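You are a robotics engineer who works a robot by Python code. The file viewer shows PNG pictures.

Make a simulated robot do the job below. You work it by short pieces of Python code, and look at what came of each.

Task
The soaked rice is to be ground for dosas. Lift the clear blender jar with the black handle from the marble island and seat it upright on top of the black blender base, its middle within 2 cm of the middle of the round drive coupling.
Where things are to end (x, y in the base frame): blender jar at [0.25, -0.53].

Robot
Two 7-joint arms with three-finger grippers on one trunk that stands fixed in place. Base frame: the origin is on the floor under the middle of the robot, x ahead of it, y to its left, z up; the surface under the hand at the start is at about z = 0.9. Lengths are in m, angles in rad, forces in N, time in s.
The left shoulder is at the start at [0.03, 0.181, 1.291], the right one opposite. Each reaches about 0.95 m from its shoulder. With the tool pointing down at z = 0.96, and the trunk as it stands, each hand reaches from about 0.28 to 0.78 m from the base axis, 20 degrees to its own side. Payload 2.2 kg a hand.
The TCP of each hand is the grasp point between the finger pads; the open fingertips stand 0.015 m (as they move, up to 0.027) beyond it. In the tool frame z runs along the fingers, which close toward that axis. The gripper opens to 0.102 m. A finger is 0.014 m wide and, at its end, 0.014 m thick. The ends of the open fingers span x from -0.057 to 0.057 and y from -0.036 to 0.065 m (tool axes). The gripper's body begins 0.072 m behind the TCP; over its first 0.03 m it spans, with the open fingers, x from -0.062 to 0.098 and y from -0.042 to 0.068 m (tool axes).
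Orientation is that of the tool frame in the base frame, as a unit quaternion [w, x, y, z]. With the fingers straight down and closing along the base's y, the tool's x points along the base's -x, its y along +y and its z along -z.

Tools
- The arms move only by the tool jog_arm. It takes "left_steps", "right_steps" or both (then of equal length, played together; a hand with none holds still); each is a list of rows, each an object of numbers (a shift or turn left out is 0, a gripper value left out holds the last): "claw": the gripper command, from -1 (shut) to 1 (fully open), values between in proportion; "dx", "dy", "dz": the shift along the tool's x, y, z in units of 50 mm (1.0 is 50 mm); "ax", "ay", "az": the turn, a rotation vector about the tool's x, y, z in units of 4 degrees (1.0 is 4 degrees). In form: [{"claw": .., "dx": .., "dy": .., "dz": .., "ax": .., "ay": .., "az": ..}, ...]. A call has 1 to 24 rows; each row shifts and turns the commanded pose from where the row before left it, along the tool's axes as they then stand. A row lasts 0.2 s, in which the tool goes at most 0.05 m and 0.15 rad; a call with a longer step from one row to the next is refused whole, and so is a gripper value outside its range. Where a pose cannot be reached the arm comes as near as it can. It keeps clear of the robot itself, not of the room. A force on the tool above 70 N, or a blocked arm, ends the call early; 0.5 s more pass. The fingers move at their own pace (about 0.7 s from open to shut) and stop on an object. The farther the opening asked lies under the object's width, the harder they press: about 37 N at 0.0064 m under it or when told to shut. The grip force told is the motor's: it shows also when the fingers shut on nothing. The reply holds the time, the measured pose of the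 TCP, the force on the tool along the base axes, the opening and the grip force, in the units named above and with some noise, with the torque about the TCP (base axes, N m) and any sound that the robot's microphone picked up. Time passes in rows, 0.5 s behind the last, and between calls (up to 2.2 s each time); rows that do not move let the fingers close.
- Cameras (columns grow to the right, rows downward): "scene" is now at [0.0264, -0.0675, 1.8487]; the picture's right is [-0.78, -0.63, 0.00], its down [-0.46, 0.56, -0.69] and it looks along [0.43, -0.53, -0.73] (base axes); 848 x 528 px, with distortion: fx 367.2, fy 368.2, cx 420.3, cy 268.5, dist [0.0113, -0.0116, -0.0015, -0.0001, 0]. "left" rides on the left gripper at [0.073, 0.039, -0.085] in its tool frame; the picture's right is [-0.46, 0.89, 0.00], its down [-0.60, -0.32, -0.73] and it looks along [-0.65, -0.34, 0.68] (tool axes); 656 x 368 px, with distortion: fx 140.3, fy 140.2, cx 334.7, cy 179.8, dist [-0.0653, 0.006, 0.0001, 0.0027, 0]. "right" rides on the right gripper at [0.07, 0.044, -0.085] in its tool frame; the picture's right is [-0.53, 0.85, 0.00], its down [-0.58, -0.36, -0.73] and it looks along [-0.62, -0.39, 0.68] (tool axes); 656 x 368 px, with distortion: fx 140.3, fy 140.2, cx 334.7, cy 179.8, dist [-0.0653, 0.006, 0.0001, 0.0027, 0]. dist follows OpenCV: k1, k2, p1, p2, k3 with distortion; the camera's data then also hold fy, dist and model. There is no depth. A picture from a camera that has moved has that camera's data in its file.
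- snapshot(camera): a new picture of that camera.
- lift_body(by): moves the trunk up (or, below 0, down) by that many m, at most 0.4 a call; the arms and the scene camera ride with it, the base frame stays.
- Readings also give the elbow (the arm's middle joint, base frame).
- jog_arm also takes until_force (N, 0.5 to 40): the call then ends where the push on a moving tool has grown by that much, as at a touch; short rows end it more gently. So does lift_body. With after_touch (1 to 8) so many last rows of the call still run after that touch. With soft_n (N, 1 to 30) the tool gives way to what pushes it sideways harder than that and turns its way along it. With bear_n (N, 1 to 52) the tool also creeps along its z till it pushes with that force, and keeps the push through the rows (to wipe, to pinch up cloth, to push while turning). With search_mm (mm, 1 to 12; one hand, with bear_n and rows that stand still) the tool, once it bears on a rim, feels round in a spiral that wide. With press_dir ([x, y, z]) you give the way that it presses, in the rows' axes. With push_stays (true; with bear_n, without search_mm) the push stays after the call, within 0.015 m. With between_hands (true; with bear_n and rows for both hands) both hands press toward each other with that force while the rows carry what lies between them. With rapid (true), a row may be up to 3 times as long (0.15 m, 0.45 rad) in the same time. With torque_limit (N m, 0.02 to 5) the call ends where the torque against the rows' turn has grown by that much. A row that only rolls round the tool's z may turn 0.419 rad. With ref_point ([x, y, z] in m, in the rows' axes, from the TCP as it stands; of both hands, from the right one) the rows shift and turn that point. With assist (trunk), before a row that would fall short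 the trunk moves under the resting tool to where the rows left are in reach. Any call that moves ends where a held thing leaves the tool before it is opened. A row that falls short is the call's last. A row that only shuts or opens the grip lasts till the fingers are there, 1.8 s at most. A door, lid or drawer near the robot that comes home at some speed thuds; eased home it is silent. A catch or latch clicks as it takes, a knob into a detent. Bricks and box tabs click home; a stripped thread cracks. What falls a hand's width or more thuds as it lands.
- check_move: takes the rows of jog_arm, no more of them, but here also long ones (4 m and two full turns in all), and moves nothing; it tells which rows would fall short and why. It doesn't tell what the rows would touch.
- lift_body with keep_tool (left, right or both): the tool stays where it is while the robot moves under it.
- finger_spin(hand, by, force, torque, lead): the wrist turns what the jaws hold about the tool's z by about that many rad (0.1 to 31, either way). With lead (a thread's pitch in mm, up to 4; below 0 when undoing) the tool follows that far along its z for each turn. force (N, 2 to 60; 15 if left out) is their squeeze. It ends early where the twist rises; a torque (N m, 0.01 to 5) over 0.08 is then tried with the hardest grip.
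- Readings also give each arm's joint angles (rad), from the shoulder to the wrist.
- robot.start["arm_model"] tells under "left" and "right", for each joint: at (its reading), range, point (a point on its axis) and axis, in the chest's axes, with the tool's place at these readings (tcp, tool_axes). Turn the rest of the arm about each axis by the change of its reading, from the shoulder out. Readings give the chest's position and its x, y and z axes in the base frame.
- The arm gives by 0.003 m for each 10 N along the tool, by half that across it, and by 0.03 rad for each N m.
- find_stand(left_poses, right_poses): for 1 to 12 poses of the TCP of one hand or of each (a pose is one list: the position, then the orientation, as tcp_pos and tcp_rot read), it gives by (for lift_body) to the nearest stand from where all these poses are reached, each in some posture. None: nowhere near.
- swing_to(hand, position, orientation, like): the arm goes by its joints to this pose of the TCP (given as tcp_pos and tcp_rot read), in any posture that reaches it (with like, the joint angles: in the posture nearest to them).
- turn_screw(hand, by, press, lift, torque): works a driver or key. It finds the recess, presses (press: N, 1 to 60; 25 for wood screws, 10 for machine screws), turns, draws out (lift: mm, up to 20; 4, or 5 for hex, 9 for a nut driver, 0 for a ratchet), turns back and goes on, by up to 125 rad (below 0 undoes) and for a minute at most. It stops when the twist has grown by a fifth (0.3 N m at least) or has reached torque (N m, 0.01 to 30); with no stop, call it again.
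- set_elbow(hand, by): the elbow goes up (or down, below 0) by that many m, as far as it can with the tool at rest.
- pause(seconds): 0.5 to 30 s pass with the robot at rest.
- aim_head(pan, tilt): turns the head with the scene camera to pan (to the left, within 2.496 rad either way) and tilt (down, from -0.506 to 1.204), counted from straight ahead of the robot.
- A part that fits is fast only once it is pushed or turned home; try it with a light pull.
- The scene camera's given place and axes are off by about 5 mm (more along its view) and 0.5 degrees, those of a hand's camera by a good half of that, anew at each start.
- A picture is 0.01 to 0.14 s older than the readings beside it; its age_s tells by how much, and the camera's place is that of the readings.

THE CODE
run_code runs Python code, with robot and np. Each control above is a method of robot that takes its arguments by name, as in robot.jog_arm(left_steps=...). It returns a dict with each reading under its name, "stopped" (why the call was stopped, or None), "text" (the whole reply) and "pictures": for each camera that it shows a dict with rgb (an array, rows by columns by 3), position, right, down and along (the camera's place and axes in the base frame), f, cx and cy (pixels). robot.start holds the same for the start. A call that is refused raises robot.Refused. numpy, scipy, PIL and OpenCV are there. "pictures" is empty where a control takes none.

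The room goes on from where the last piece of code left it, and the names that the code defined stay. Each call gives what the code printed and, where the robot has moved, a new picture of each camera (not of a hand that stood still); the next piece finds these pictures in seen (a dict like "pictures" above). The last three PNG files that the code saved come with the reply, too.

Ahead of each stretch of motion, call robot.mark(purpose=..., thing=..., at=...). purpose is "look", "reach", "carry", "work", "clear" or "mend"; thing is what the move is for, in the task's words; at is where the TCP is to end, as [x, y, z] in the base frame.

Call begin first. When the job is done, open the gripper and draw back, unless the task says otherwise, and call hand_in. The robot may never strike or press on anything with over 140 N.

Request:
begin()

```text
The code runs in /workdir/runs/start0.
clock: 0.0
left_tcp_pos: [0.5643, -0.0912, 1.3707]
left_tcp_rot: [-0.001, 0.0, 1.0, 0.001]
left_contact_force: [0.1, -0.7, 0.0]
left_torque: [0.0, -0.01, -0.06]
left_width: 0.1001
left_gripper_force: 0.0
left_joint angles: [-0.595, 0.862, -0.131, 1.056, -0.288, 1.557, 0.628]
left_elbow: [0.275, 0.105, 1.5677]
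right_tcp_pos: [0.1653, -0.5888, 1.4553]
right_tcp_rot: [0.0, -0.001, 1.0, 0.0]
right_contact_force: [-0.3, -0.9, 0.1]
right_torque: [-0.03, 0.02, 0.0]
right_width: 0.1001
right_gripper_force: 0.0
right_joint angles: [1.072, -0.253, 0.082, 1.443, -0.164, 1.557, -1.096]
right_elbow: [0.0074, -0.2756, 1.6527]
trunk travel left (down, up): [-0.375, 0.165]
chest position: [0.0035, -0.0027, 1.2897]
chest axes: [[1.0, 0.0, -0.0022], [0.0, 1.0, 0.0019], [0.0022, -0.0019, 1.0]]
head pan, tilt: [-0.887, 0.81]
at 0 s; pictures: scene, right, left
```

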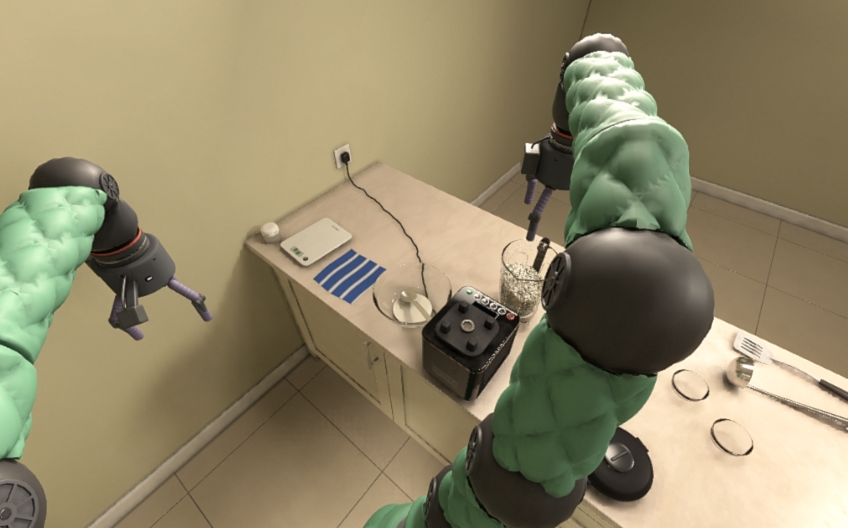

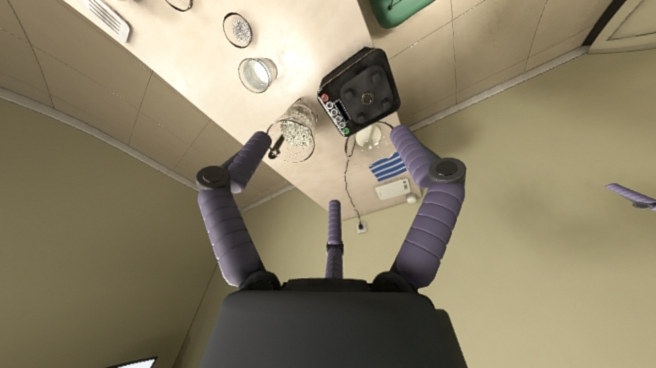

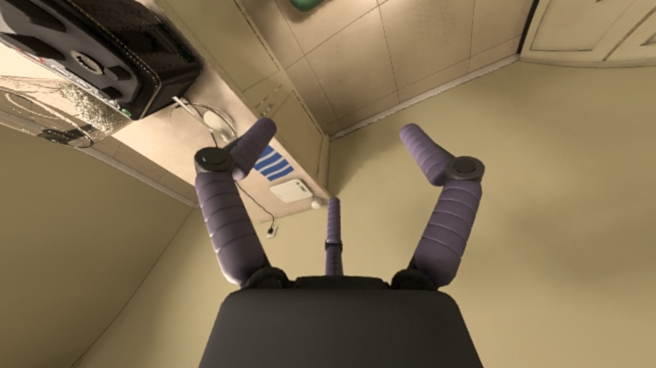

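```python
import cv2
from PIL import Image
S=robot.start
print(S.keys())
for k,v in S['pictures'].items():
    print(k,{a:(b if a!='rgb' else b.shape) for a,b in v.items()})
print(S['arm_model'])
def crop(p,x0,y0,x1,y1,s,name):
    im=Image.fromarray(p['rgb']).crop((x0,y0,x1,y1)).resize(((x1-x0)*s,(y1-y0)*s),Image.BICUBIC)
    im.save(name)
crop(S['pictures']['scene'],400,210,600,410,5,'a.png')
crop(S['pictures']['right'],220,20,420,180,6,'b.png')
crop(S['pictures']['left'],0,0,240,180,5,'c.png')
```

```text
dict_keys(['stopped', 'text', 'clock', 'left_tcp_pos', 'left_tcp_rot', 'left_contact_force', 'left_torque', 'left_width', 'left_gripper_force', 'left_joint angles', 'left_elbow', 'right_tcp_pos', 'right_tcp_rot', 'right_contact_force', 'right_torque', 'right_width', 'right_gripper_force', 'right_joint angles', 'right_elbow', 'trunk travel left (down, up)', 'chest position', 'chest axes', 'head pan, tilt', 'pictures', 'arm_model'])
scene {'position': array([ 0.0264, -0.0675,  1.8487]), 'right': array([-7.75e-01, -6.32e-01,  5.00e-04]), 'down': array([-0.4594,  0.5628, -0.6872]), 'along': array([ 0.434 , -0.5328, -0.7265]), 'f': 367.2, 'cx': 420.3, 'cy': 268.5, 'fy': 368.2, 'dist': array([ 0.0113, -0.0116, -0.0015, -0.0001,  0.    ]), 'model': 'radial', 'age_s': 0.022, 'rgb': (528, 848, 3)}
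right {'position': array([ 0.0968, -0.5452,  1.5408]), 'right': array([5.342e-01, 8.454e-01, 4.000e-04]), 'down': array([ 0.5771, -0.3652,  0.7305]), 'along': array([ 0.6176, -0.39  , -0.683 ]), 'f': 140.3, 'cx': 334.7, 'cy': 179.8, 'fy': 140.2, 'dist': array([-0.0653,  0.006 ,  0.0001,  0.0027,  0.    ]), 'model': 'radial', 'age_s': 0.027, 'rgb': (368, 656, 3)}
left {'position': array([ 0.4919, -0.0532,  1.4541]), 'right': array([0.4642, 0.8858, 0.0014]), 'down': array([ 0.6039, -0.3176,  0.7311]), 'along': array([ 0.648 , -0.3385, -0.6822]), 'f': 140.3, 'cx': 334.7, 'cy': 179.8, 'fy': 140.2, 'dist': array([-0.0653,  0.006 ,  0.0001,  0.0027,  0.    ]), 'model': 'radial', 'age_s': 0.023, 'rgb': (368, 656, 3)}
{'left': {'at': [-0.59516, 0.86219, -0.13107, 1.05558, -0.28798, 1.55614, 0.62849], 'range': [[-2.25147, 2.25147], [-1.46608, 2.05949], [-0.45379, 1.65806], [0.03491, 2.56563], [-2.86234, 2.86234], [-2.00713, 2.00713], [-3.00197, 3.00197]], 'point': [[0.0275, 0.1259, -0.1562], [0.0271, 0.1837, 0.0011], [0.1445, 0.1509, 0.1432], [0.2711, 0.1095, 0.2801], [0.3672, 0.053, 0.3154], [0.5573, -0.0852, 0.3129], [0.5576, -0.0854, 0.2429]], 'axis': [[-0.0021, 0.3447, 0.9387], [0.5613, 0.7773, -0.2841], [0.5613, 0.7773, -0.2841], [0.5613, 0.7773, -0.2841], [-0.8089, 0.5879, 0.0104], [0.5879, 0.8089, -0.0002], [-0.0034, 0.0027, 1.0]], 'slides': [False, False, False, False, False, False, False], 'tcp': [0.5581, -0.0858, 0.0844], 'tool_axes': [[-1.0, 0.0, -0.0034], [0.0, 1.0, -0.0027], [0.0034, -0.0027, -1.0]]}, 'right': {'at': [1.0725, -0.2529, 0.08168, 1.44391, -0.16406, 1.55736, -1.09624], 'range': [[-2.25147, 2.25147], [-1.46608, 2.05949], [-0.45379, 1.65806], [0.03491, 2.56563], [-2.86234, 2.86234], [-2.00713, 2.00713], [-3.00197, 3.00197]], 'point': [[0.0275, -0.1217, -0.1557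], [0.0271, -0.1788, 0.0017], [0.0043, -0.202, 0.1861], [0.0066, -0.2717, 0.3639], [0.0517, -0.3732, 0.4004], [0.1591, -0.5823, 0.3982], [0.1593, -0.5825, 0.3282]], 'axis': [[0.0021, 0.3411, -0.94], [0.878, 0.4493, 0.165], [0.878, 0.4493, 0.165], [0.878, 0.4493, 0.165], [0.4569, -0.8895, -0.0094], [0.8895, 0.4569, 0.0017], [0.0034, -0.0028, -1.0]], 'slides': [False, False, False, False, False, False, False], 'tcp': [0.1598, -0.5829, 0.1697], 'tool_axes': [[-1.0, 0.0001, -0.0034], [0.0001, 1.0, -0.0028], [0.0034, -0.0028, -1.0]]}}
at 0 s; pictures: a.png, b.png, c.png
```

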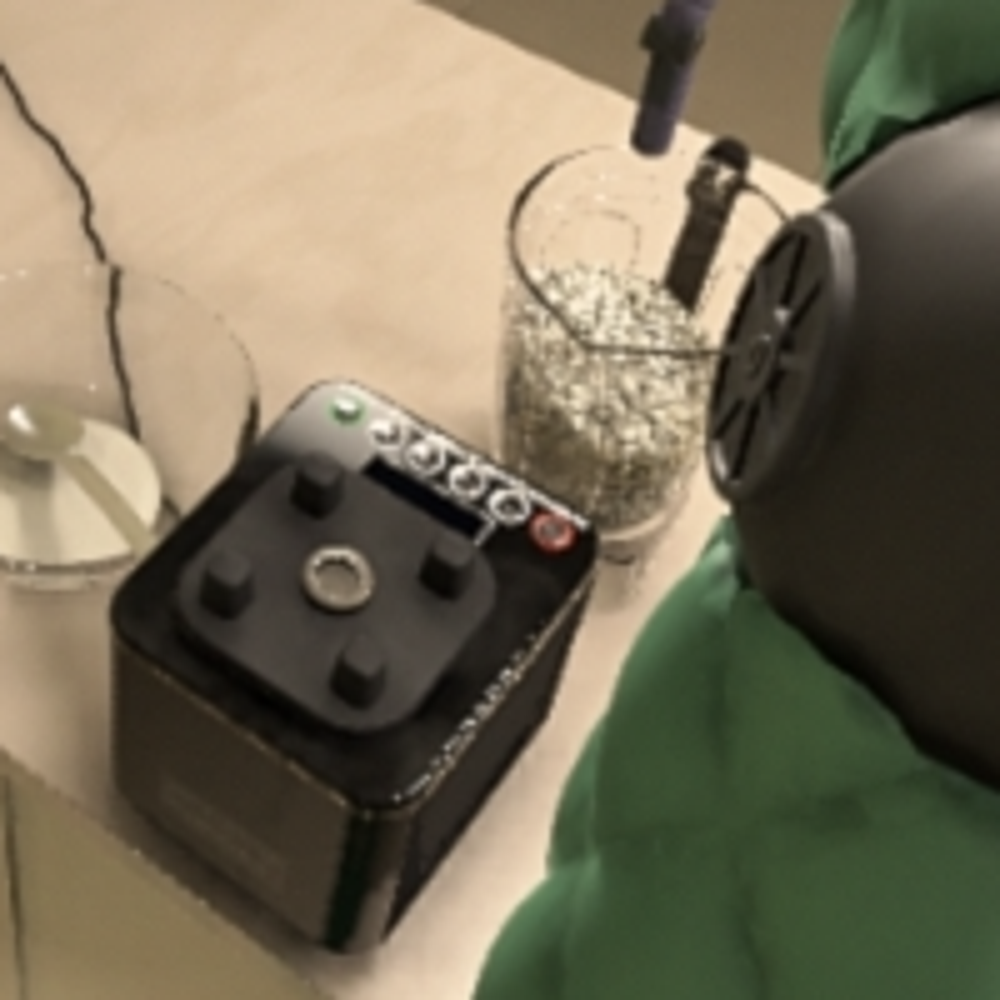

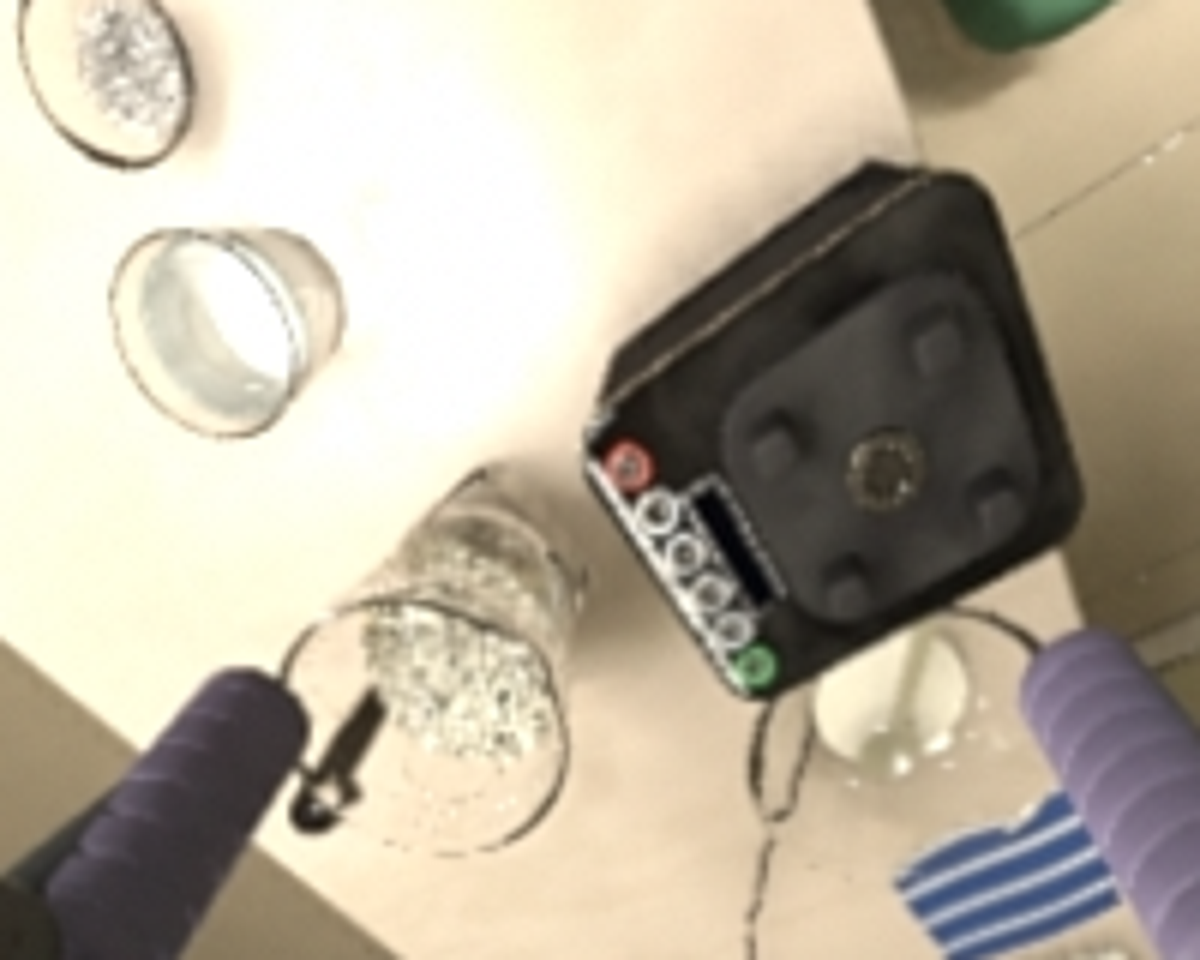

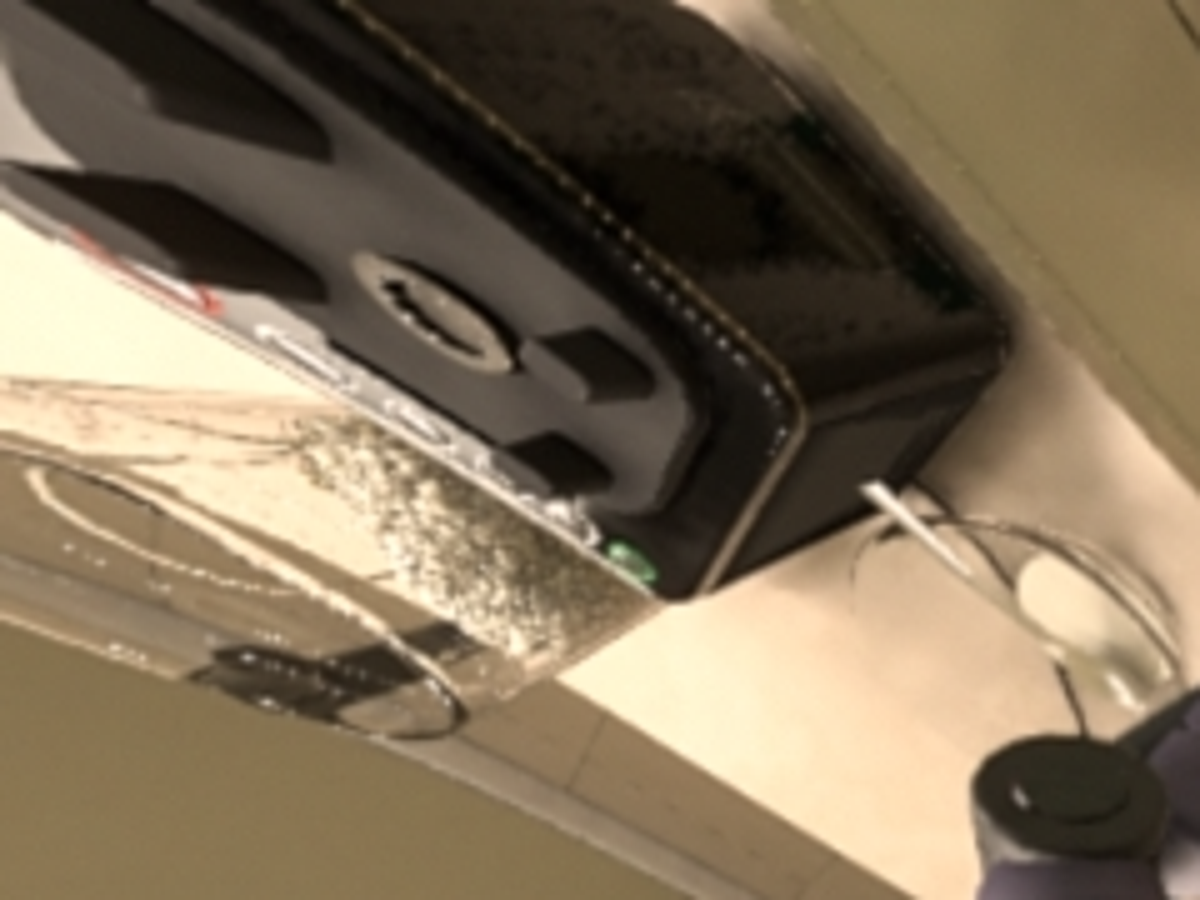

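```python
def Kd(p):
    return np.array([[p['f'],0,p['cx']],[0,p.get('fy',p['f']),p['cy']],[0,0,1.]]),np.array(p['dist'],float)
def Rc(p):
    R=np.stack([p['right'],p['down'],p['along']],1)
    u,s,vt=np.linalg.svd(R); return u@vt
def ray(p,uv):
    K,d=Kd(p)
    xy=cv2.undistortPointsIter(np.array([[uv]],float),K,d,None,None,(cv2.TERM_CRITERIA_COUNT|cv2.TERM_CRITERIA_EPS,200,1e-9))[0,0]
    v=Rc(p)@np.array([xy[0],xy[1],1]); return np.array(p['position']),v/np.linalg.norm(v)
def proj(p,P):
    K,d=Kd(p); P=np.atleast_2d(P).astype(float)
    c=(P-p['position'])@Rc(p)
    return cv2.projectPoints(c,np.zeros(3),np.zeros(3),K,d)[0][:,0]
def onz(p,uv,z):
    o,v=ray(p,uv); return o+v*(z-o[2])/v[2]
def tri(obs):
    A=np.zeros((3,3));b=np.zeros(3)
    for p,uv in obs:
        o,v=ray(p,uv);M=np.eye(3)-np.outer(v,v);A+=M;b+=M@o
    P=np.linalg.solve(A,b)
    return P,[np.round(proj(p,P)[0]-uv,1) for p,uv in obs]
sc,rr,ll=[S['pictures'][k] for k in('scene','right','left')]
def A(x,y): return np.array([400+x/5-.5,210+y/5-.5])
def B(x,y): return np.array([220+x/6-.5,20+y/6-.5])
def C(x,y): return np.array([x/5-.5,y/5-.5])
np.set_printoptions(precision=4,suppress=True)
print('coupling',tri([(sc,A(338,578)),(rr,B(885,469)),(ll,C(436,312))]))
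print('coupling',tri([(sc,A(338,578)),(rr,B(885,469))]))
print('green',tri([(sc,A(347,408)),(rr,B(756,665)),(ll,C(630,562))]))
print('red',tri([(sc,A(552,531)),(rr,B(628,466))]))
print('handle top',tri([(sc,A(728,155)),(rr,B(312,812))]))
print('handle top',tri([(sc,A(728,155)),(rr,B(312,812)),(ll,C(215,670))]))
print('handle bot',tri([(sc,A(682,295)),(rr,B(378,695)),(ll,C(455,635))]))
print('post',tri([(sc,A(318,472)),(rr,B(845,595))]))
print('post',tri([(sc,A(226,570)),(rr,B(995,512))]))
print('post',tri([(sc,A(358,660)),(rr,B(937,352))]))
print('post',tri([(sc,A(450,553)),(rr,B(770,452))]))
for z in (0.9,1.1,1.12,1.14):
    print(z,[onz(sc,A(*q),z) for q in [(510,225),(590,345),(620,145),(790,222),(720,355)]])
    print(z,[onz(rr,B(*q),z) for q in [(285,670),(380,598),(540,645),(565,760),(470,853)]])
```

```text
coupling (array([ 0.2538, -0.5325,  1.1063]), [array([1.8, 3.2]), array([1.1, 0.8]), array([1.7, 4. ])])
coupling (array([ 0.2557, -0.5346,  1.1084]), [array([1.7, 1.7]), array([0.8, 2. ])])
green (array([ 0.3173, -0.6373,  1.089 ]), [array([1.6, 2.8]), array([0.8, 0.5]), array([0.4, 2.4])])
red (array([ 0.1938, -0.6395,  1.0901]), [array([1.9, 1.3]), array([1.1, 1.8])])
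handle top (array([ 0.2391, -0.9077,  1.1287]), [array([1.7, 1.7]), array([1. , 1.6])])
handle top (array([ 0.2334, -0.8992,  1.1302]), [array([2.4, 3.7]), array([ 1.2, -0.2]), array([1.1, 4.5])])
handle bot (array([ 0.2332, -0.8748,  1.0449]), [array([0.8, 1. ]), array([0.8, 3.7]), array([-1.9, -3.4])])
post (array([ 0.2979, -0.5767,  1.1149]), [array([1.4, 1.7]), array([0.6, 1.7])])
post (array([ 0.297 , -0.4978,  1.1184]), [array([1.5, 1.8]), array([0.6, 1.9])])
post (array([ 0.2201, -0.4969,  1.1187]), [array([1.9, 1.6]), array([0.9, 2.2])])
post (array([ 0.2189, -0.5763,  1.1165]), [array([2. , 1.7]), array([1.1, 2.2])])
0.9 [array([ 0.4059, -1.0074,  0.9   ]), array([ 0.302 , -0.9393,  0.9   ]), array([ 0.3854, -1.1371,  0.9   ]), array([ 0.2475, -1.1404,  0.9   ]), array([ 0.2281, -0.9876,  0.9   ])]
0.9 [array([ 0.1964, -1.0069,  0.9   ]), array([ 0.1981, -0.8947,  0.9   ]), array([ 0.2968, -0.815 ,  0.9   ]), array([ 0.3933, -0.8655,  0.9   ]), array([ 0.4269, -1.0115,  0.9   ])]
1.1 [array([ 0.3259, -0.8092,  1.1   ]), array([ 0.2439, -0.7555,  1.1   ]), array([ 0.3097, -0.9116,  1.1   ]), array([ 0.2009, -0.9142,  1.1   ]), array([ 0.1856, -0.7936,  1.1   ])]
1.1 [array([ 0.1653, -0.8628,  1.1   ]), array([ 0.1665, -0.7856,  1.1   ]), array([ 0.2343, -0.7308,  1.1   ]), array([ 0.3008, -0.7655,  1.1   ]), array([ 0.3239, -0.866 ,  1.1   ])]
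1.12 [array([ 0.3179, -0.7894,  1.12  ]), array([ 0.2381, -0.7371,  1.12  ]), array([ 0.3022, -0.8891,  1.12  ]), array([ 0.1962, -0.8916,  1.12  ]), array([ 0.1813, -0.7742,  1.12  ])]
1.12 [array([ 0.1622, -0.8484,  1.12  ]), array([ 0.1633, -0.7747,  1.12  ]), array([ 0.2281, -0.7224,  1.12  ]), array([ 0.2915, -0.7555,  1.12  ]), array([ 0.3136, -0.8514,  1.12  ])]
1.14 [array([ 0.3099, -0.7696,  1.14  ]), array([ 0.2323, -0.7187,  1.14  ]), array([ 0.2946, -0.8665,  1.14  ]), array([ 0.1915, -0.869 ,  1.14  ]), array([ 0.1771, -0.7548,  1.14  ])]
1.14 [array([ 0.1591, -0.834 ,  1.14  ]), array([ 0.1602, -0.7638,  1.14  ]), array([ 0.2219, -0.714 ,  1.14  ]), array([ 0.2822, -0.7455,  1.14  ]), array([ 0.3033, -0.8369,  1.14  ])]
at 0 s; pictures: none, as the robot has not moved
```

```python
def avg(cam,n=8):
    ps=[robot.snapshot(camera=cam)['pictures'][cam] for _ in range(n)]
    p=dict(ps[-1]); p['rgb']=np.mean([q['rgb'].astype(float) for q in ps],0).round().astype(np.uint8); return p
sc2,rr2,ll2=avg('scene'),avg('right'),avg('left')
def crop(p,x0,y0,x1,y1,s,name,gam=1.0):
    a=p['rgb']
    if gam!=1: a=(255*(a/255.)**gam).astype(np.uint8)
    im=Image.fromarray(a).crop((x0,y0,x1,y1)).resize(((x1-x0)*s,(y1-y0)*s),Image.LANCZOS)
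    im.save(name)
crop(sc2,480,225,580,345,9,'a.png')
crop(rr2,255,85,335,175,12,'b.png')
crop(ll2,0,60,160,170,8,'c.png')
print(sc2['position'],rr2['position'],ll2['position'])
```

```text
[ 0.0264 -0.0675  1.8487] [ 0.0968 -0.5452  1.5408] [ 0.4919 -0.0532  1.4541]
at 0 s; pictures: a.png, b.png, c.png
```

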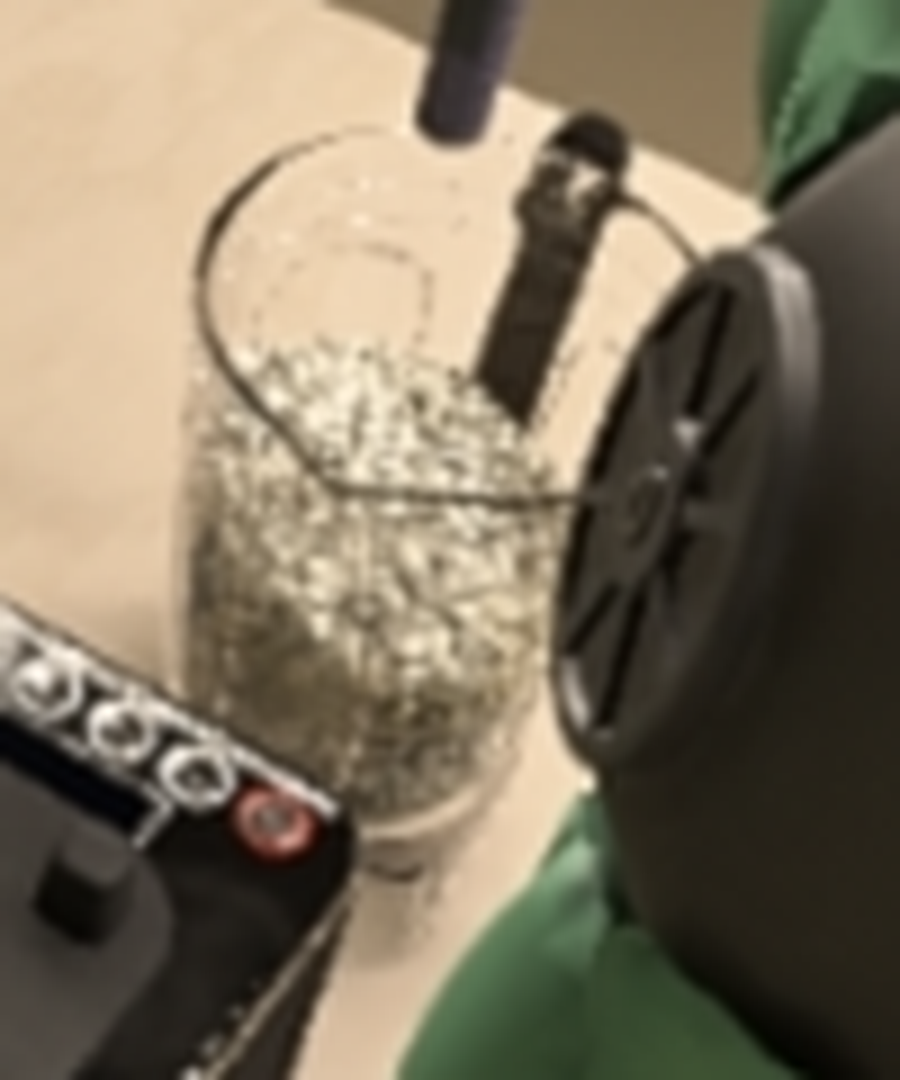

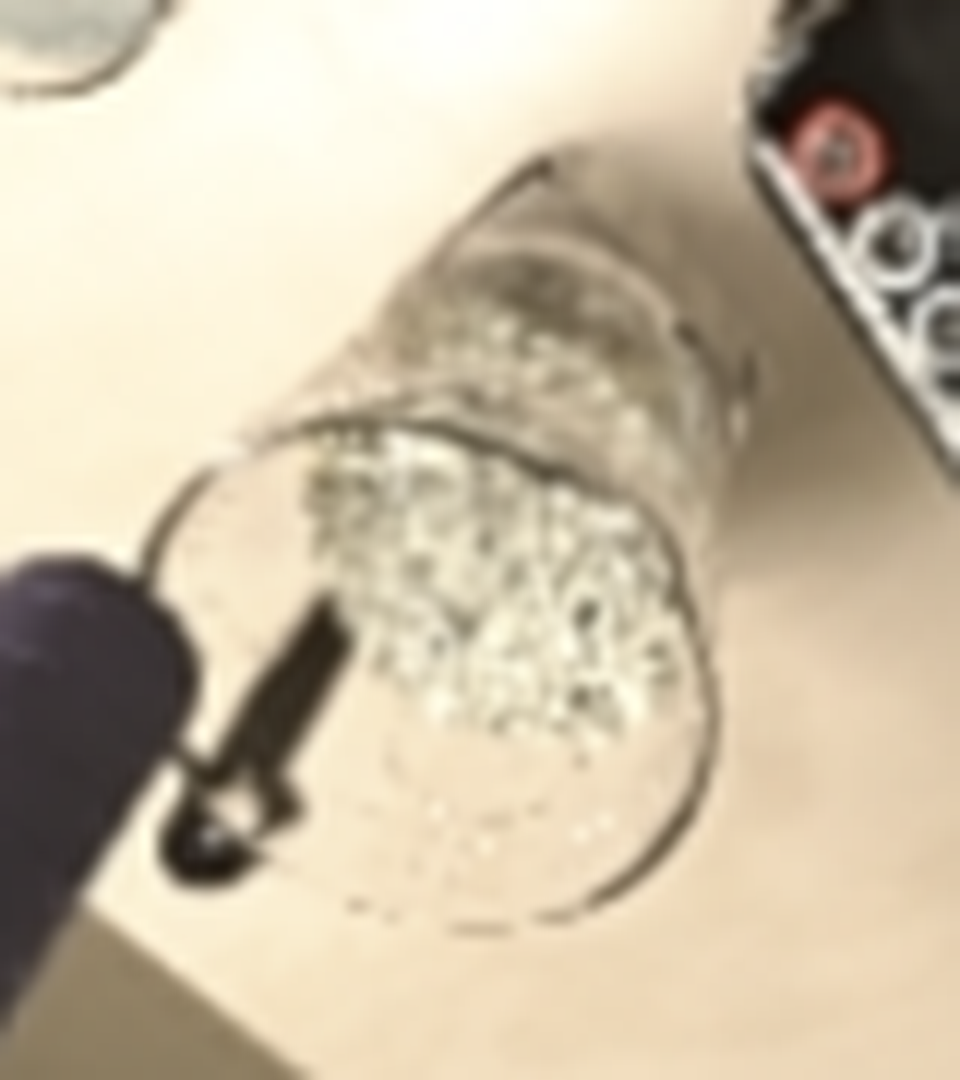

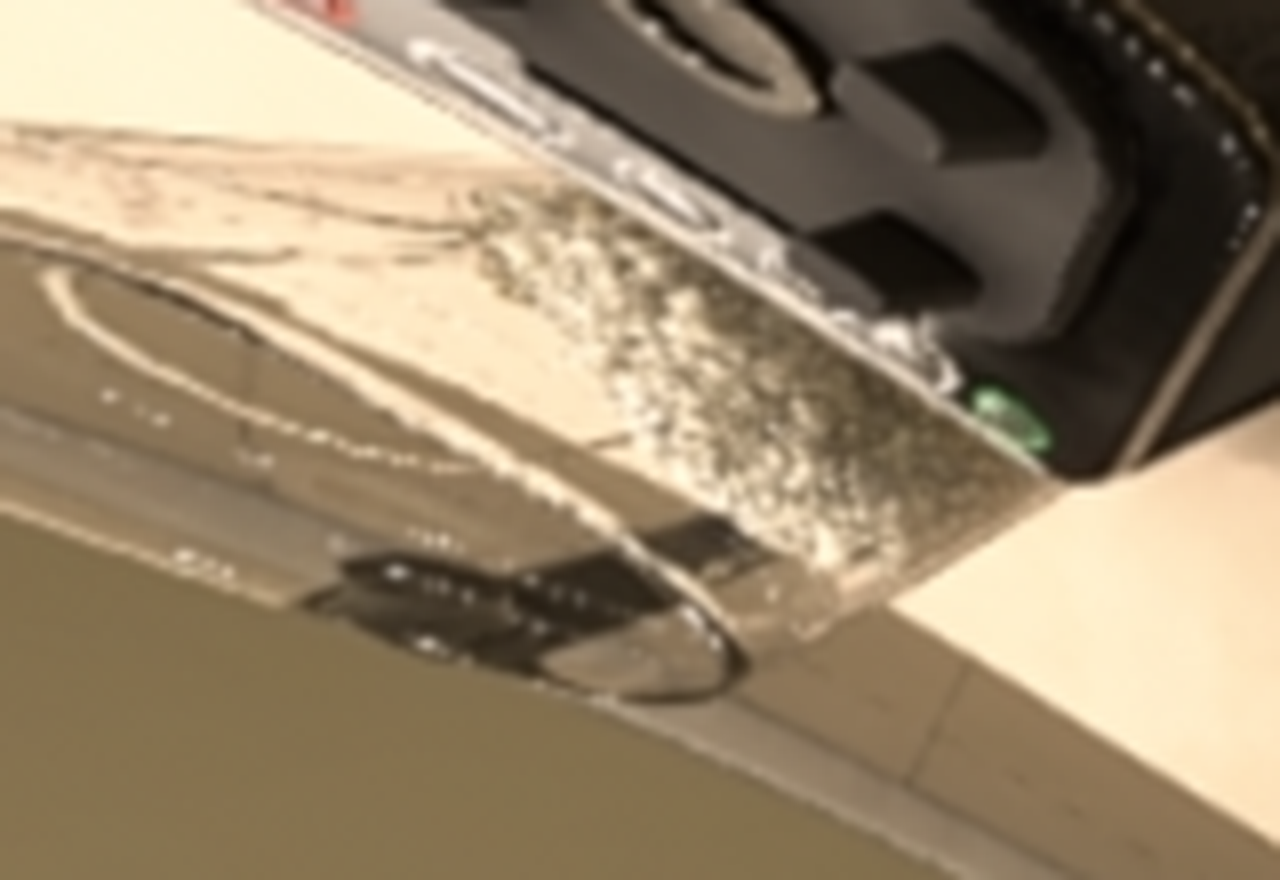

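```python
def A2(x,y): return np.array([480+x/9-.5,225+y/9-.5])
def B2(x,y): return np.array([255+x/12-.5,85+y/12-.5])
def C2(x,y): return np.array([0+x/8-.5,60+y/8-.5])
print('ring',tri([(sc,A2(345,310)),(rr,B2(478,760))]))
print('ring',tri([(sc,A2(345,310)),(rr,B2(478,760)),(ll,C2(300,380))]))
print('spout',tri([(sc,A2(335,487)),(rr,B2(640,510))]))
# bundle adjust small camera errors using well-seen points
from scipy.optimize import least_squares
from scipy.spatial.transform import Rotation as Rot
pts={'coup':[A(338,578),B(885,469),C(436,312)],
'green':[A(347,408),B(756,665),C(630,562)],
'red':[A(552,531),B(628,466),None],
'p1':[A(318,472),B(845,595),None],
'p2':[A(226,570),B(995,512),None],
'p3':[A(358,660),B(937,352),None],
'p4':[A(450,553),B(770,452),None],
'plug':[np.array([345.5,157]),np.array([361,227.]),np.array([270.5,231])],
}
crop(sc2,230,130,450,330,5,'a.png')
crop(rr2,330,110,440,250,8,'b.png')
crop(ll2,220,120,340,250,8,'c.png')
```

```text
ring (array([ 0.2868, -0.8564,  1.064 ]), [array([1.2, 1.4]), array([0.6, 1.2])])
ring (array([ 0.2437, -0.7767,  1.1411]), [array([6.6, 4.8]), array([ 4.5, -5.5]), array([ 8.4, 15.5])])
spout (array([ 0.229 , -0.723 ,  1.1313]), [array([2.1, 1.8]), array([1.2, 2. ])])
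at 0 s; pictures: a.png, b.png, c.png
```

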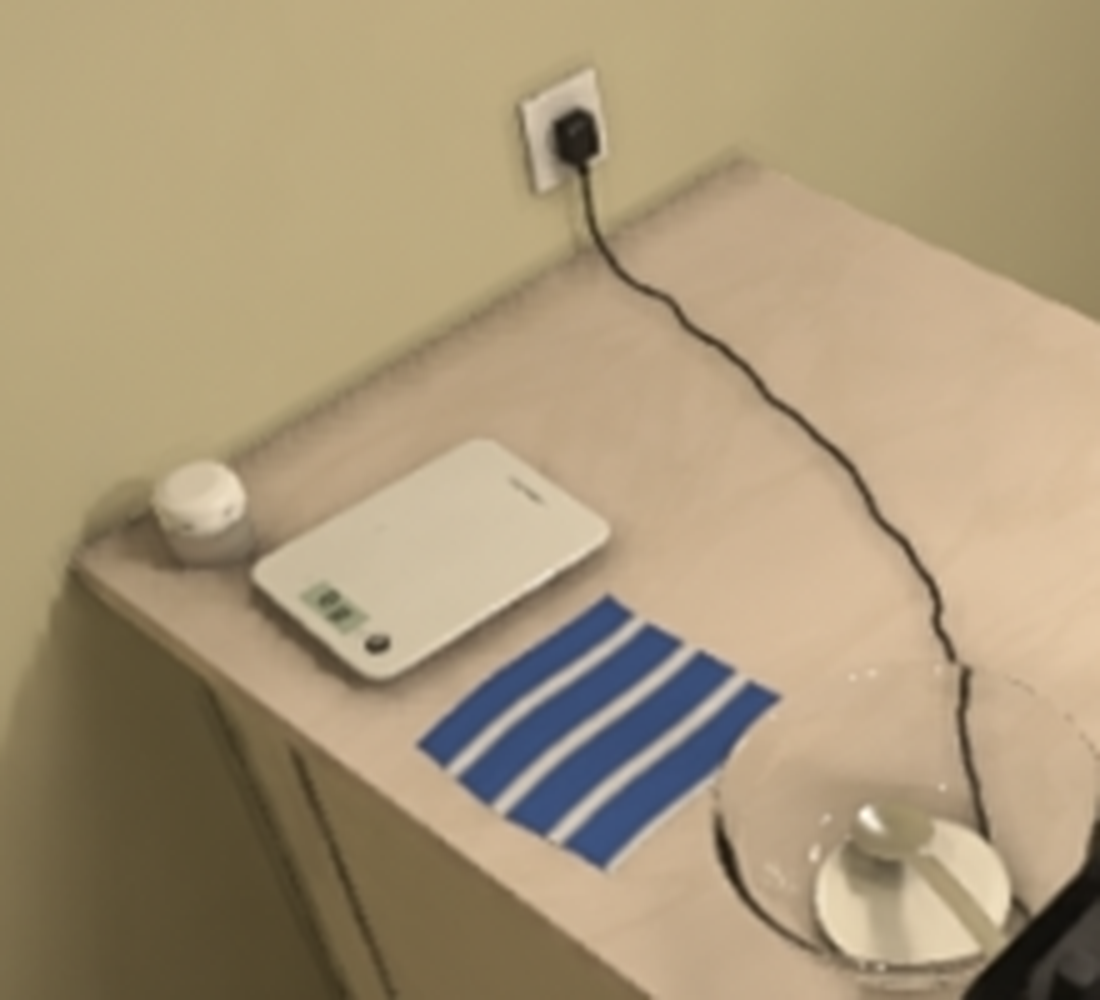

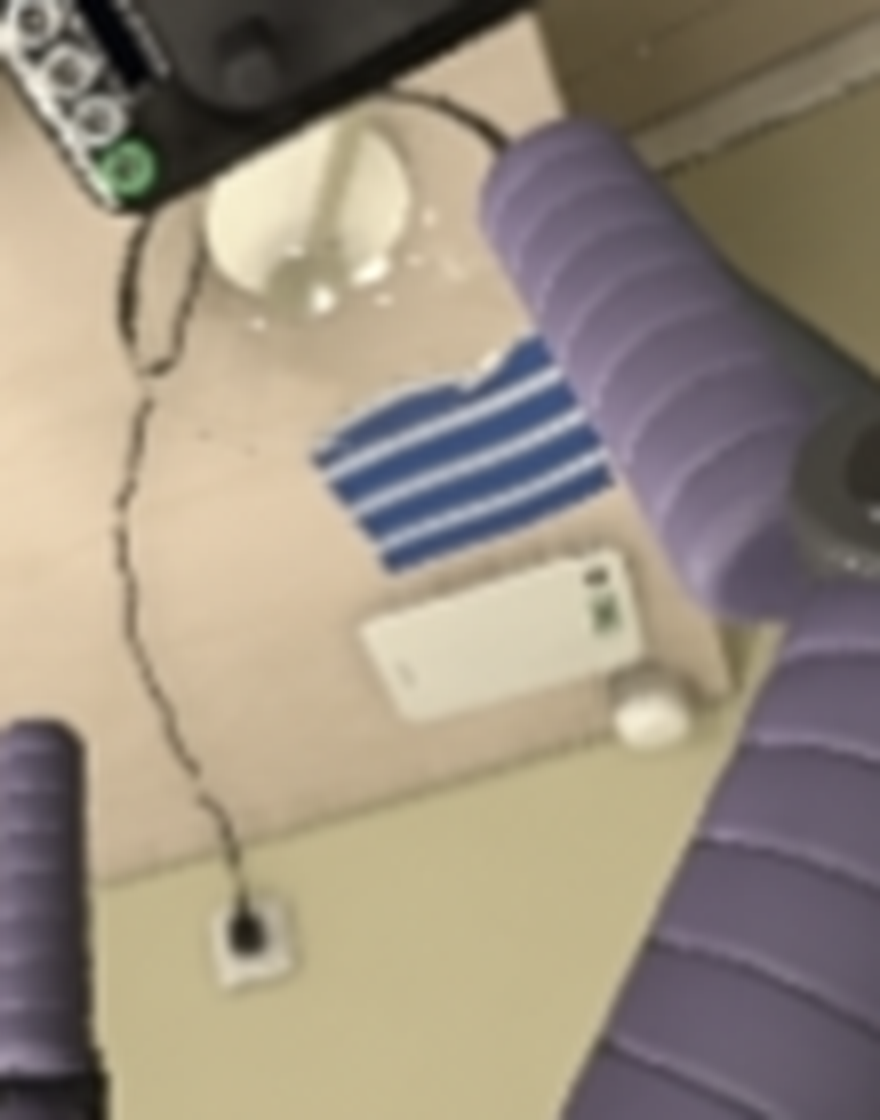

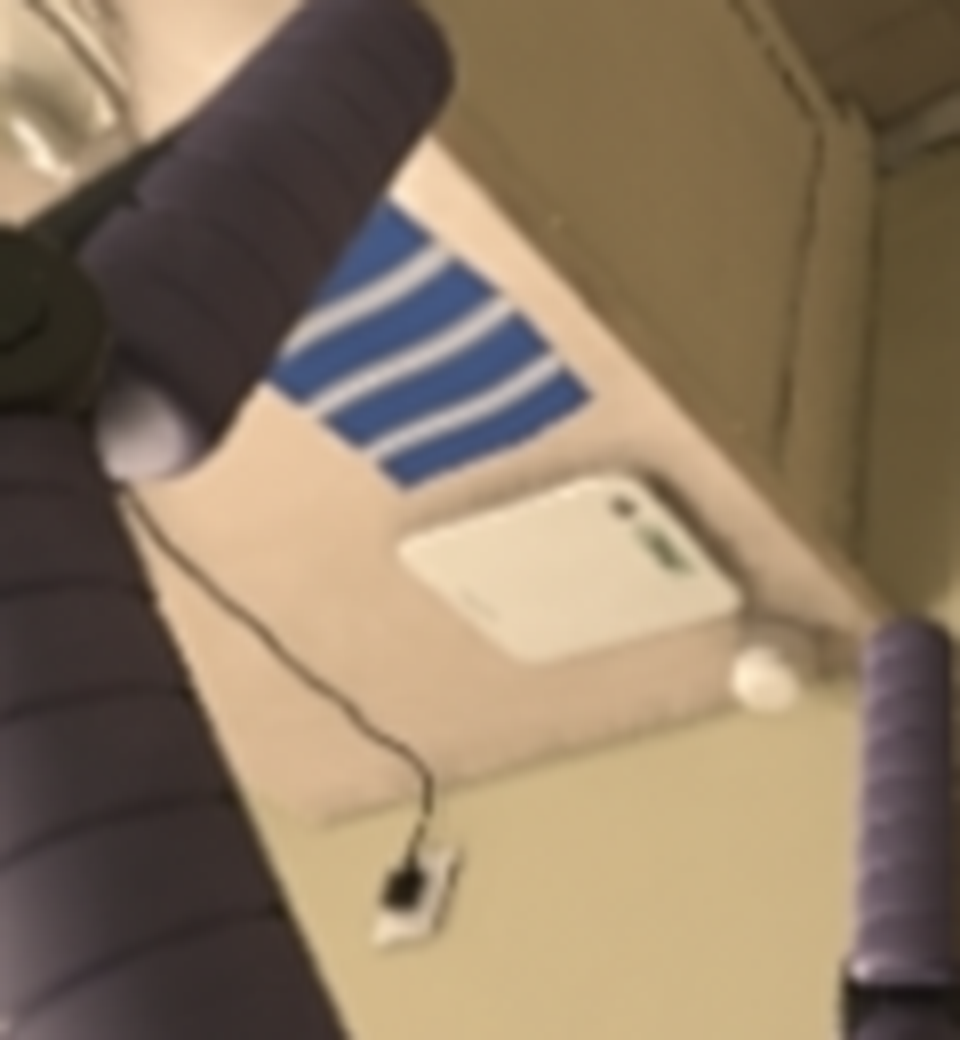

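```python
def A3(x,y): return np.array([230+x/5-.5,130+y/5-.5])
def B3(x,y): return np.array([330+x/8-.5,110+y/8-.5])
def C3(x,y): return np.array([220+x/8-.5,120+y/8-.5])
pts.update({'plug':[A3(576,136),B3(246,932),C3(403,888)],
'btn':[A3(377,643),B3(596,577),C3(622,507)],
'timer':[A3(201,492),B3(652,720),C3(765,683)],
'cl1':[A3(609,595),B3(388,574),C3(404,491)],
'cl2':[A3(417,745),None,C3(594,398)],
'cl3':[A3(781,697),B3(309,460),None],
'lcd':[A3(336,607),B3(604,612),C3(660,548)],
'spout':[A2(335,487),B2(640,510),None],
})
cams=[sc,rr,ll]
def adj(p,x):
    q=dict(p);R=Rc(p)@Rot.from_rotvec(x[3:]).as_matrix()
    q['position']=p['position']+Rc(p)@x[:3];q['right'],q['down'],q['along']=R.T;return q
names=list(pts)
P0=np.array([tri([(c,u) for c,u in zip(cams,pts[n]) if u is not None])[0] for n in names])
def res(x):
    cs=[adj(c,x[6*i:6*i+6]) for i,c in enumerate(cams)];P=x[18:].reshape(-1,3);r=[]
    for n,Pp in zip(names,P):
        for c,u in zip(cs,pts[n]):
            if u is not None: r+=list((proj(c,Pp)[0]-u)/0.5)
    for i,s in enumerate((1,.55,.55)):
        r+=list(x[6*i:6*i+3]/(0.004*s))+list(x[6*i+3:6*i+6]/(0.006*s))
    return np.array(r)
o=least_squares(res,np.r_[np.zeros(18),P0.ravel()],loss='soft_l1')
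print(o.cost,o.x[:18].reshape(3,6))
X=o.x[:18].reshape(3,6)
cs=[adj(c,X[i]) for i,c in enumerate(cams)]
for n,Pp in zip(names,o.x[18:].reshape(-1,3)):
    print(n,Pp,[np.round(proj(c,Pp)[0]-u,1) for c,u in zip(cs,pts[n]) if u is not None])
```

```text
9.861479779840511 [[ 0.0042  0.0033 -0.0086 -0.0052 -0.0005  0.0023]
 [ 0.0018  0.     -0.0004 -0.0011  0.0004  0.0016]
 [-0.0013  0.0008  0.0025  0.0015  0.0005 -0.0049]]
coup [ 0.2523 -0.5318  1.1049] [array([0.2, 0.1]), array([ 0.2, -0.2]), array([-0. ,  0.2])]
green [ 0.3161 -0.6368  1.0873] [array([0., 0.]), array([ 0. , -0.2]), array([-0. ,  0.2])]
red [ 0.1911 -0.6396  1.0815] [array([-0., -0.]), array([-0., -0.])]
p1 [ 0.2947 -0.5743  1.112 ] [array([-0. , -0.1]), array([-0. , -0.1])]
p2 [ 0.2942 -0.4952  1.115 ] [array([-0., -0.]), array([-0., -0.])]
p3 [ 0.2173 -0.4945  1.1133] [array([-0., -0.]), array([-0., -0.])]
p4 [ 0.2161 -0.5747  1.1107] [array([0.2, 0.1]), array([0.1, 0.2])]
plug [ 1.1751 -0.9688  1.0237] [array([-0. ,  0.2]), array([-0.1,  0.5]), array([-0.,  0.])]
btn [ 0.919  -0.5183  0.9232] [array([-0.1, -0.1]), array([-0., -0.]), array([-0.1, -0.1])]
timer [ 1.1121 -0.5198  0.9573] [array([-0. ,  0.1]), array([-0. ,  0.4]), array([-0.1, -0.2])]
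cl1 [ 0.8453 -0.6695  0.9027] [array([-0.2, -0.1]), array([-0.2,  0. ]), array([-0.1, -0.3])]
cl2 [ 0.8392 -0.4829  0.9024] [array([-0. , -0.2]), array([ 0. , -0.3])]
cl3 [ 0.6686 -0.669   0.9121] [array([-0.1, -0.3]), array([-0. , -1.5])]
lcd [ 0.9697 -0.5225  0.9238] [array([0. , 0.1]), array([-0.,  0.]), array([0. , 0.1])]
spout [ 0.2263 -0.7232  1.1253] [array([0.3, 0.2]), array([0.2, 0.4])]
at 0 s; pictures: none, as the robot has not moved
```

```python
scA,rrA,llA=[adj(c,X[i]) for i,c in enumerate((sc2,rr2,ll2))]
def plane(p,o,eu,ev,ur,vr,res=0.0005,grid=0.02):
    us=np.arange(ur[0],ur[1],res);vs=np.arange(vr[1],vr[0],-res)
    U,V=np.meshgrid(us,vs)
    P=np.array(o)+U[...,None]*np.array(eu)+V[...,None]*np.array(ev)
    uv=proj(p,P.reshape(-1,3)).reshape(U.shape+(2,)).astype(np.float32)
    im=cv2.remap(p['rgb'],uv[...,0],uv[...,1],cv2.INTER_CUBIC).copy()
    ov=im.copy()
    for u in np.arange(np.ceil(ur[0]/grid)*grid,ur[1],grid):
        c=int((u-ur[0])/res);cv2.line(ov,(c,0),(c,im.shape[0]),(0,120,255),1);cv2.putText(im,'%.2f'%u,(c-14,12),0,.33,(255,0,0));cv2.putText(ov,'%.2f'%u,(c-14,12),0,.33,(255,0,0))
    for v in np.arange(np.ceil(vr[0]/grid)*grid,vr[1],grid):
        r=int((vr[1]-v)/res);cv2.line(ov,(0,r),(im.shape[1],r),(0,120,255),1);cv2.putText(im,'%.2f'%v,(0,r+4),0,.33,(255,0,0));cv2.putText(ov,'%.2f'%v,(0,r+4),0,.33,(255,0,0))
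    return (0.75*im+0.25*ov).astype(np.uint8)
Image.fromarray(np.hstack([plane(p,(0,0,1.127),(1,0,0),(0,1,0),(0.12,0.36),(-0.96,-0.66)) for p in (scA,rrA,llA)])).save('a.png')
Image.fromarray(np.hstack([plane(p,(0,0,1.105),(1,0,0),(0,1,0),(0.14,0.38),(-0.68,-0.42)) for p in (scA,rrA,llA)])).save('b.png')
Image.fromarray(np.hstack([plane(p,(0,0,0.90),(1,0,0),(0,1,0),(0.12,0.36),(-0.96,-0.66)) for p in (scA,rrA)])).save('c.png')
```

```text
at 0 s; pictures: a.png, b.png, c.png
```

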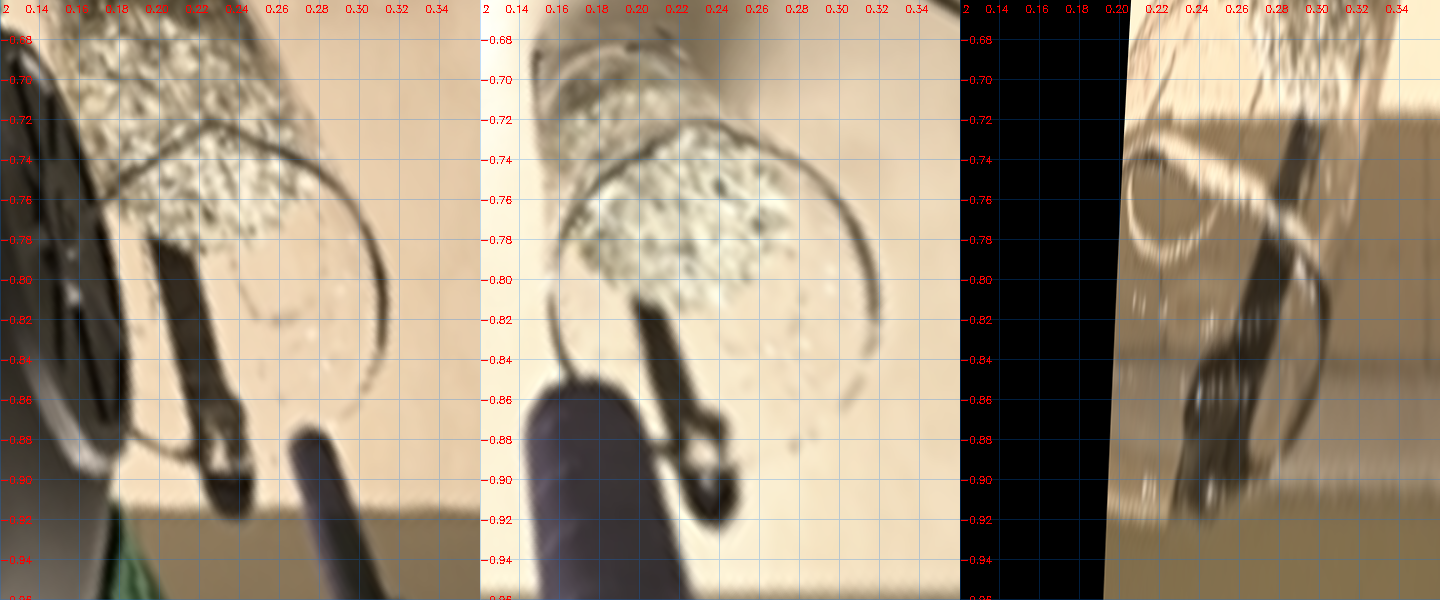

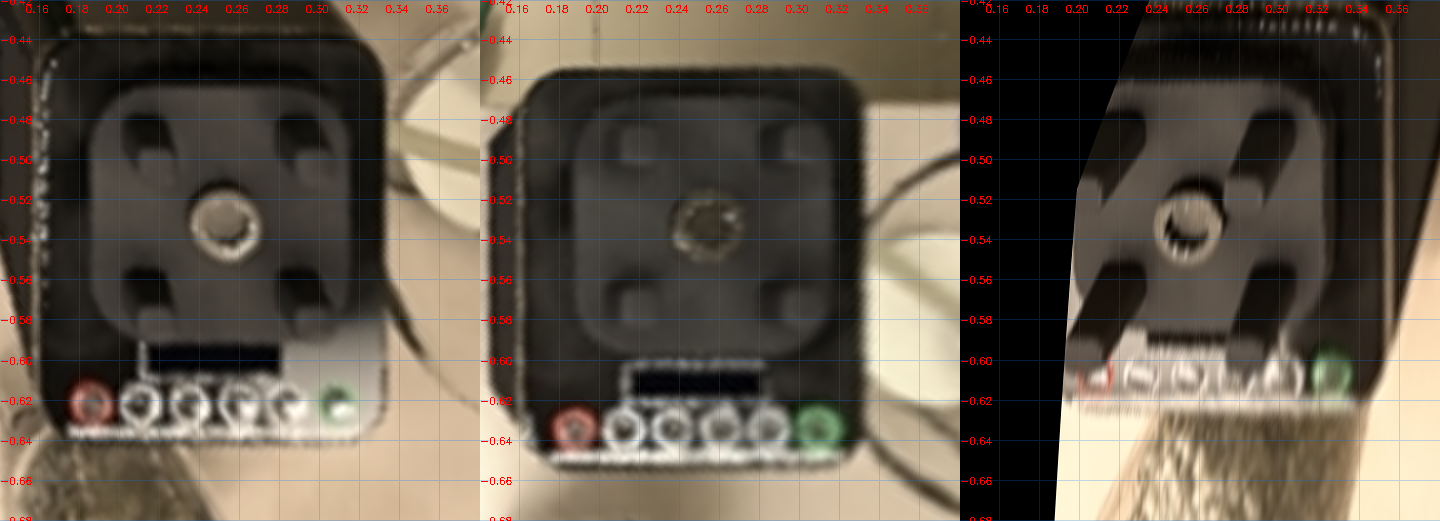

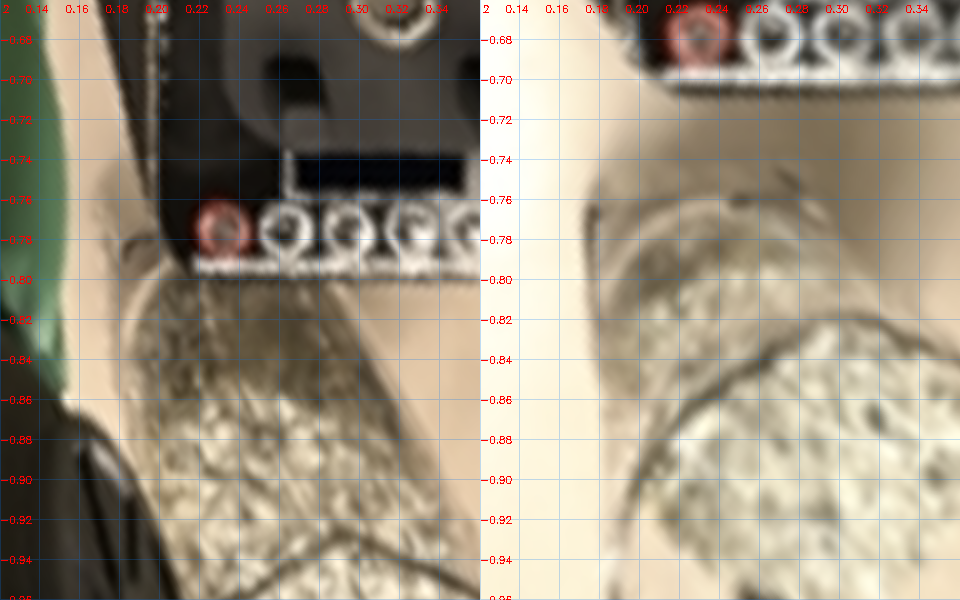

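```python
crop(sc2,70,200,230,350,7,'a.png',0.6)
crop(sc2,505,120,595,250,8,'b.png',0.6)
crop(sc2,560,320,848,528,4,'c.png',0.8)
def q2R(q): return Rot.from_quat([q[1],q[2],q[3],q[0]]).as_matrix()
def R2q(R):
    q=Rot.from_matrix(R).as_quat(); return [float(q[3]),float(q[0]),float(q[1]),float(q[2])]
def frame(z,y):
    z=np.array(z,float);z/=np.linalg.norm(z);y=np.array(y,float);y-=z*(y@z);y/=np.linalg.norm(y);return np.stack([np.cross(y,z),y,z],1)
for yaw in (0,5,10,15,20):
    a=np.radians(yaw)
    for sy in (1,-1):
        R=frame((np.cos(a),-np.sin(a),0),(0,sy,0))
        r=robot.find_stand(right_poses=[[0.24,-0.925,1.06]+R2q(R)])
        print(yaw,sy,r['text'].replace('\n',' | ')[:200])
R=frame((0,0,-1),(0,1,0))
print(robot.find_stand(right_poses=[[0.24,-0.925,1.10]+R2q(R)])['text'])
print(robot.find_stand(right_poses=[[0.155,-0.81,1.11]+R2q(R),[0.175,-0.53,1.34]+R2q(R)])['text'])
```

```text
0 1 by: None
0 -1 by: None
5 1 by: None
5 -1 by: None
10 1 by: None
10 -1 by: None
15 1 by: -0.2
15 -1 by: -0.2
20 1 by: -0.2
20 -1 by: -0.2
by: None
by: 0.0
at 0 s; pictures: scene, a.png, b.png, c.png
```

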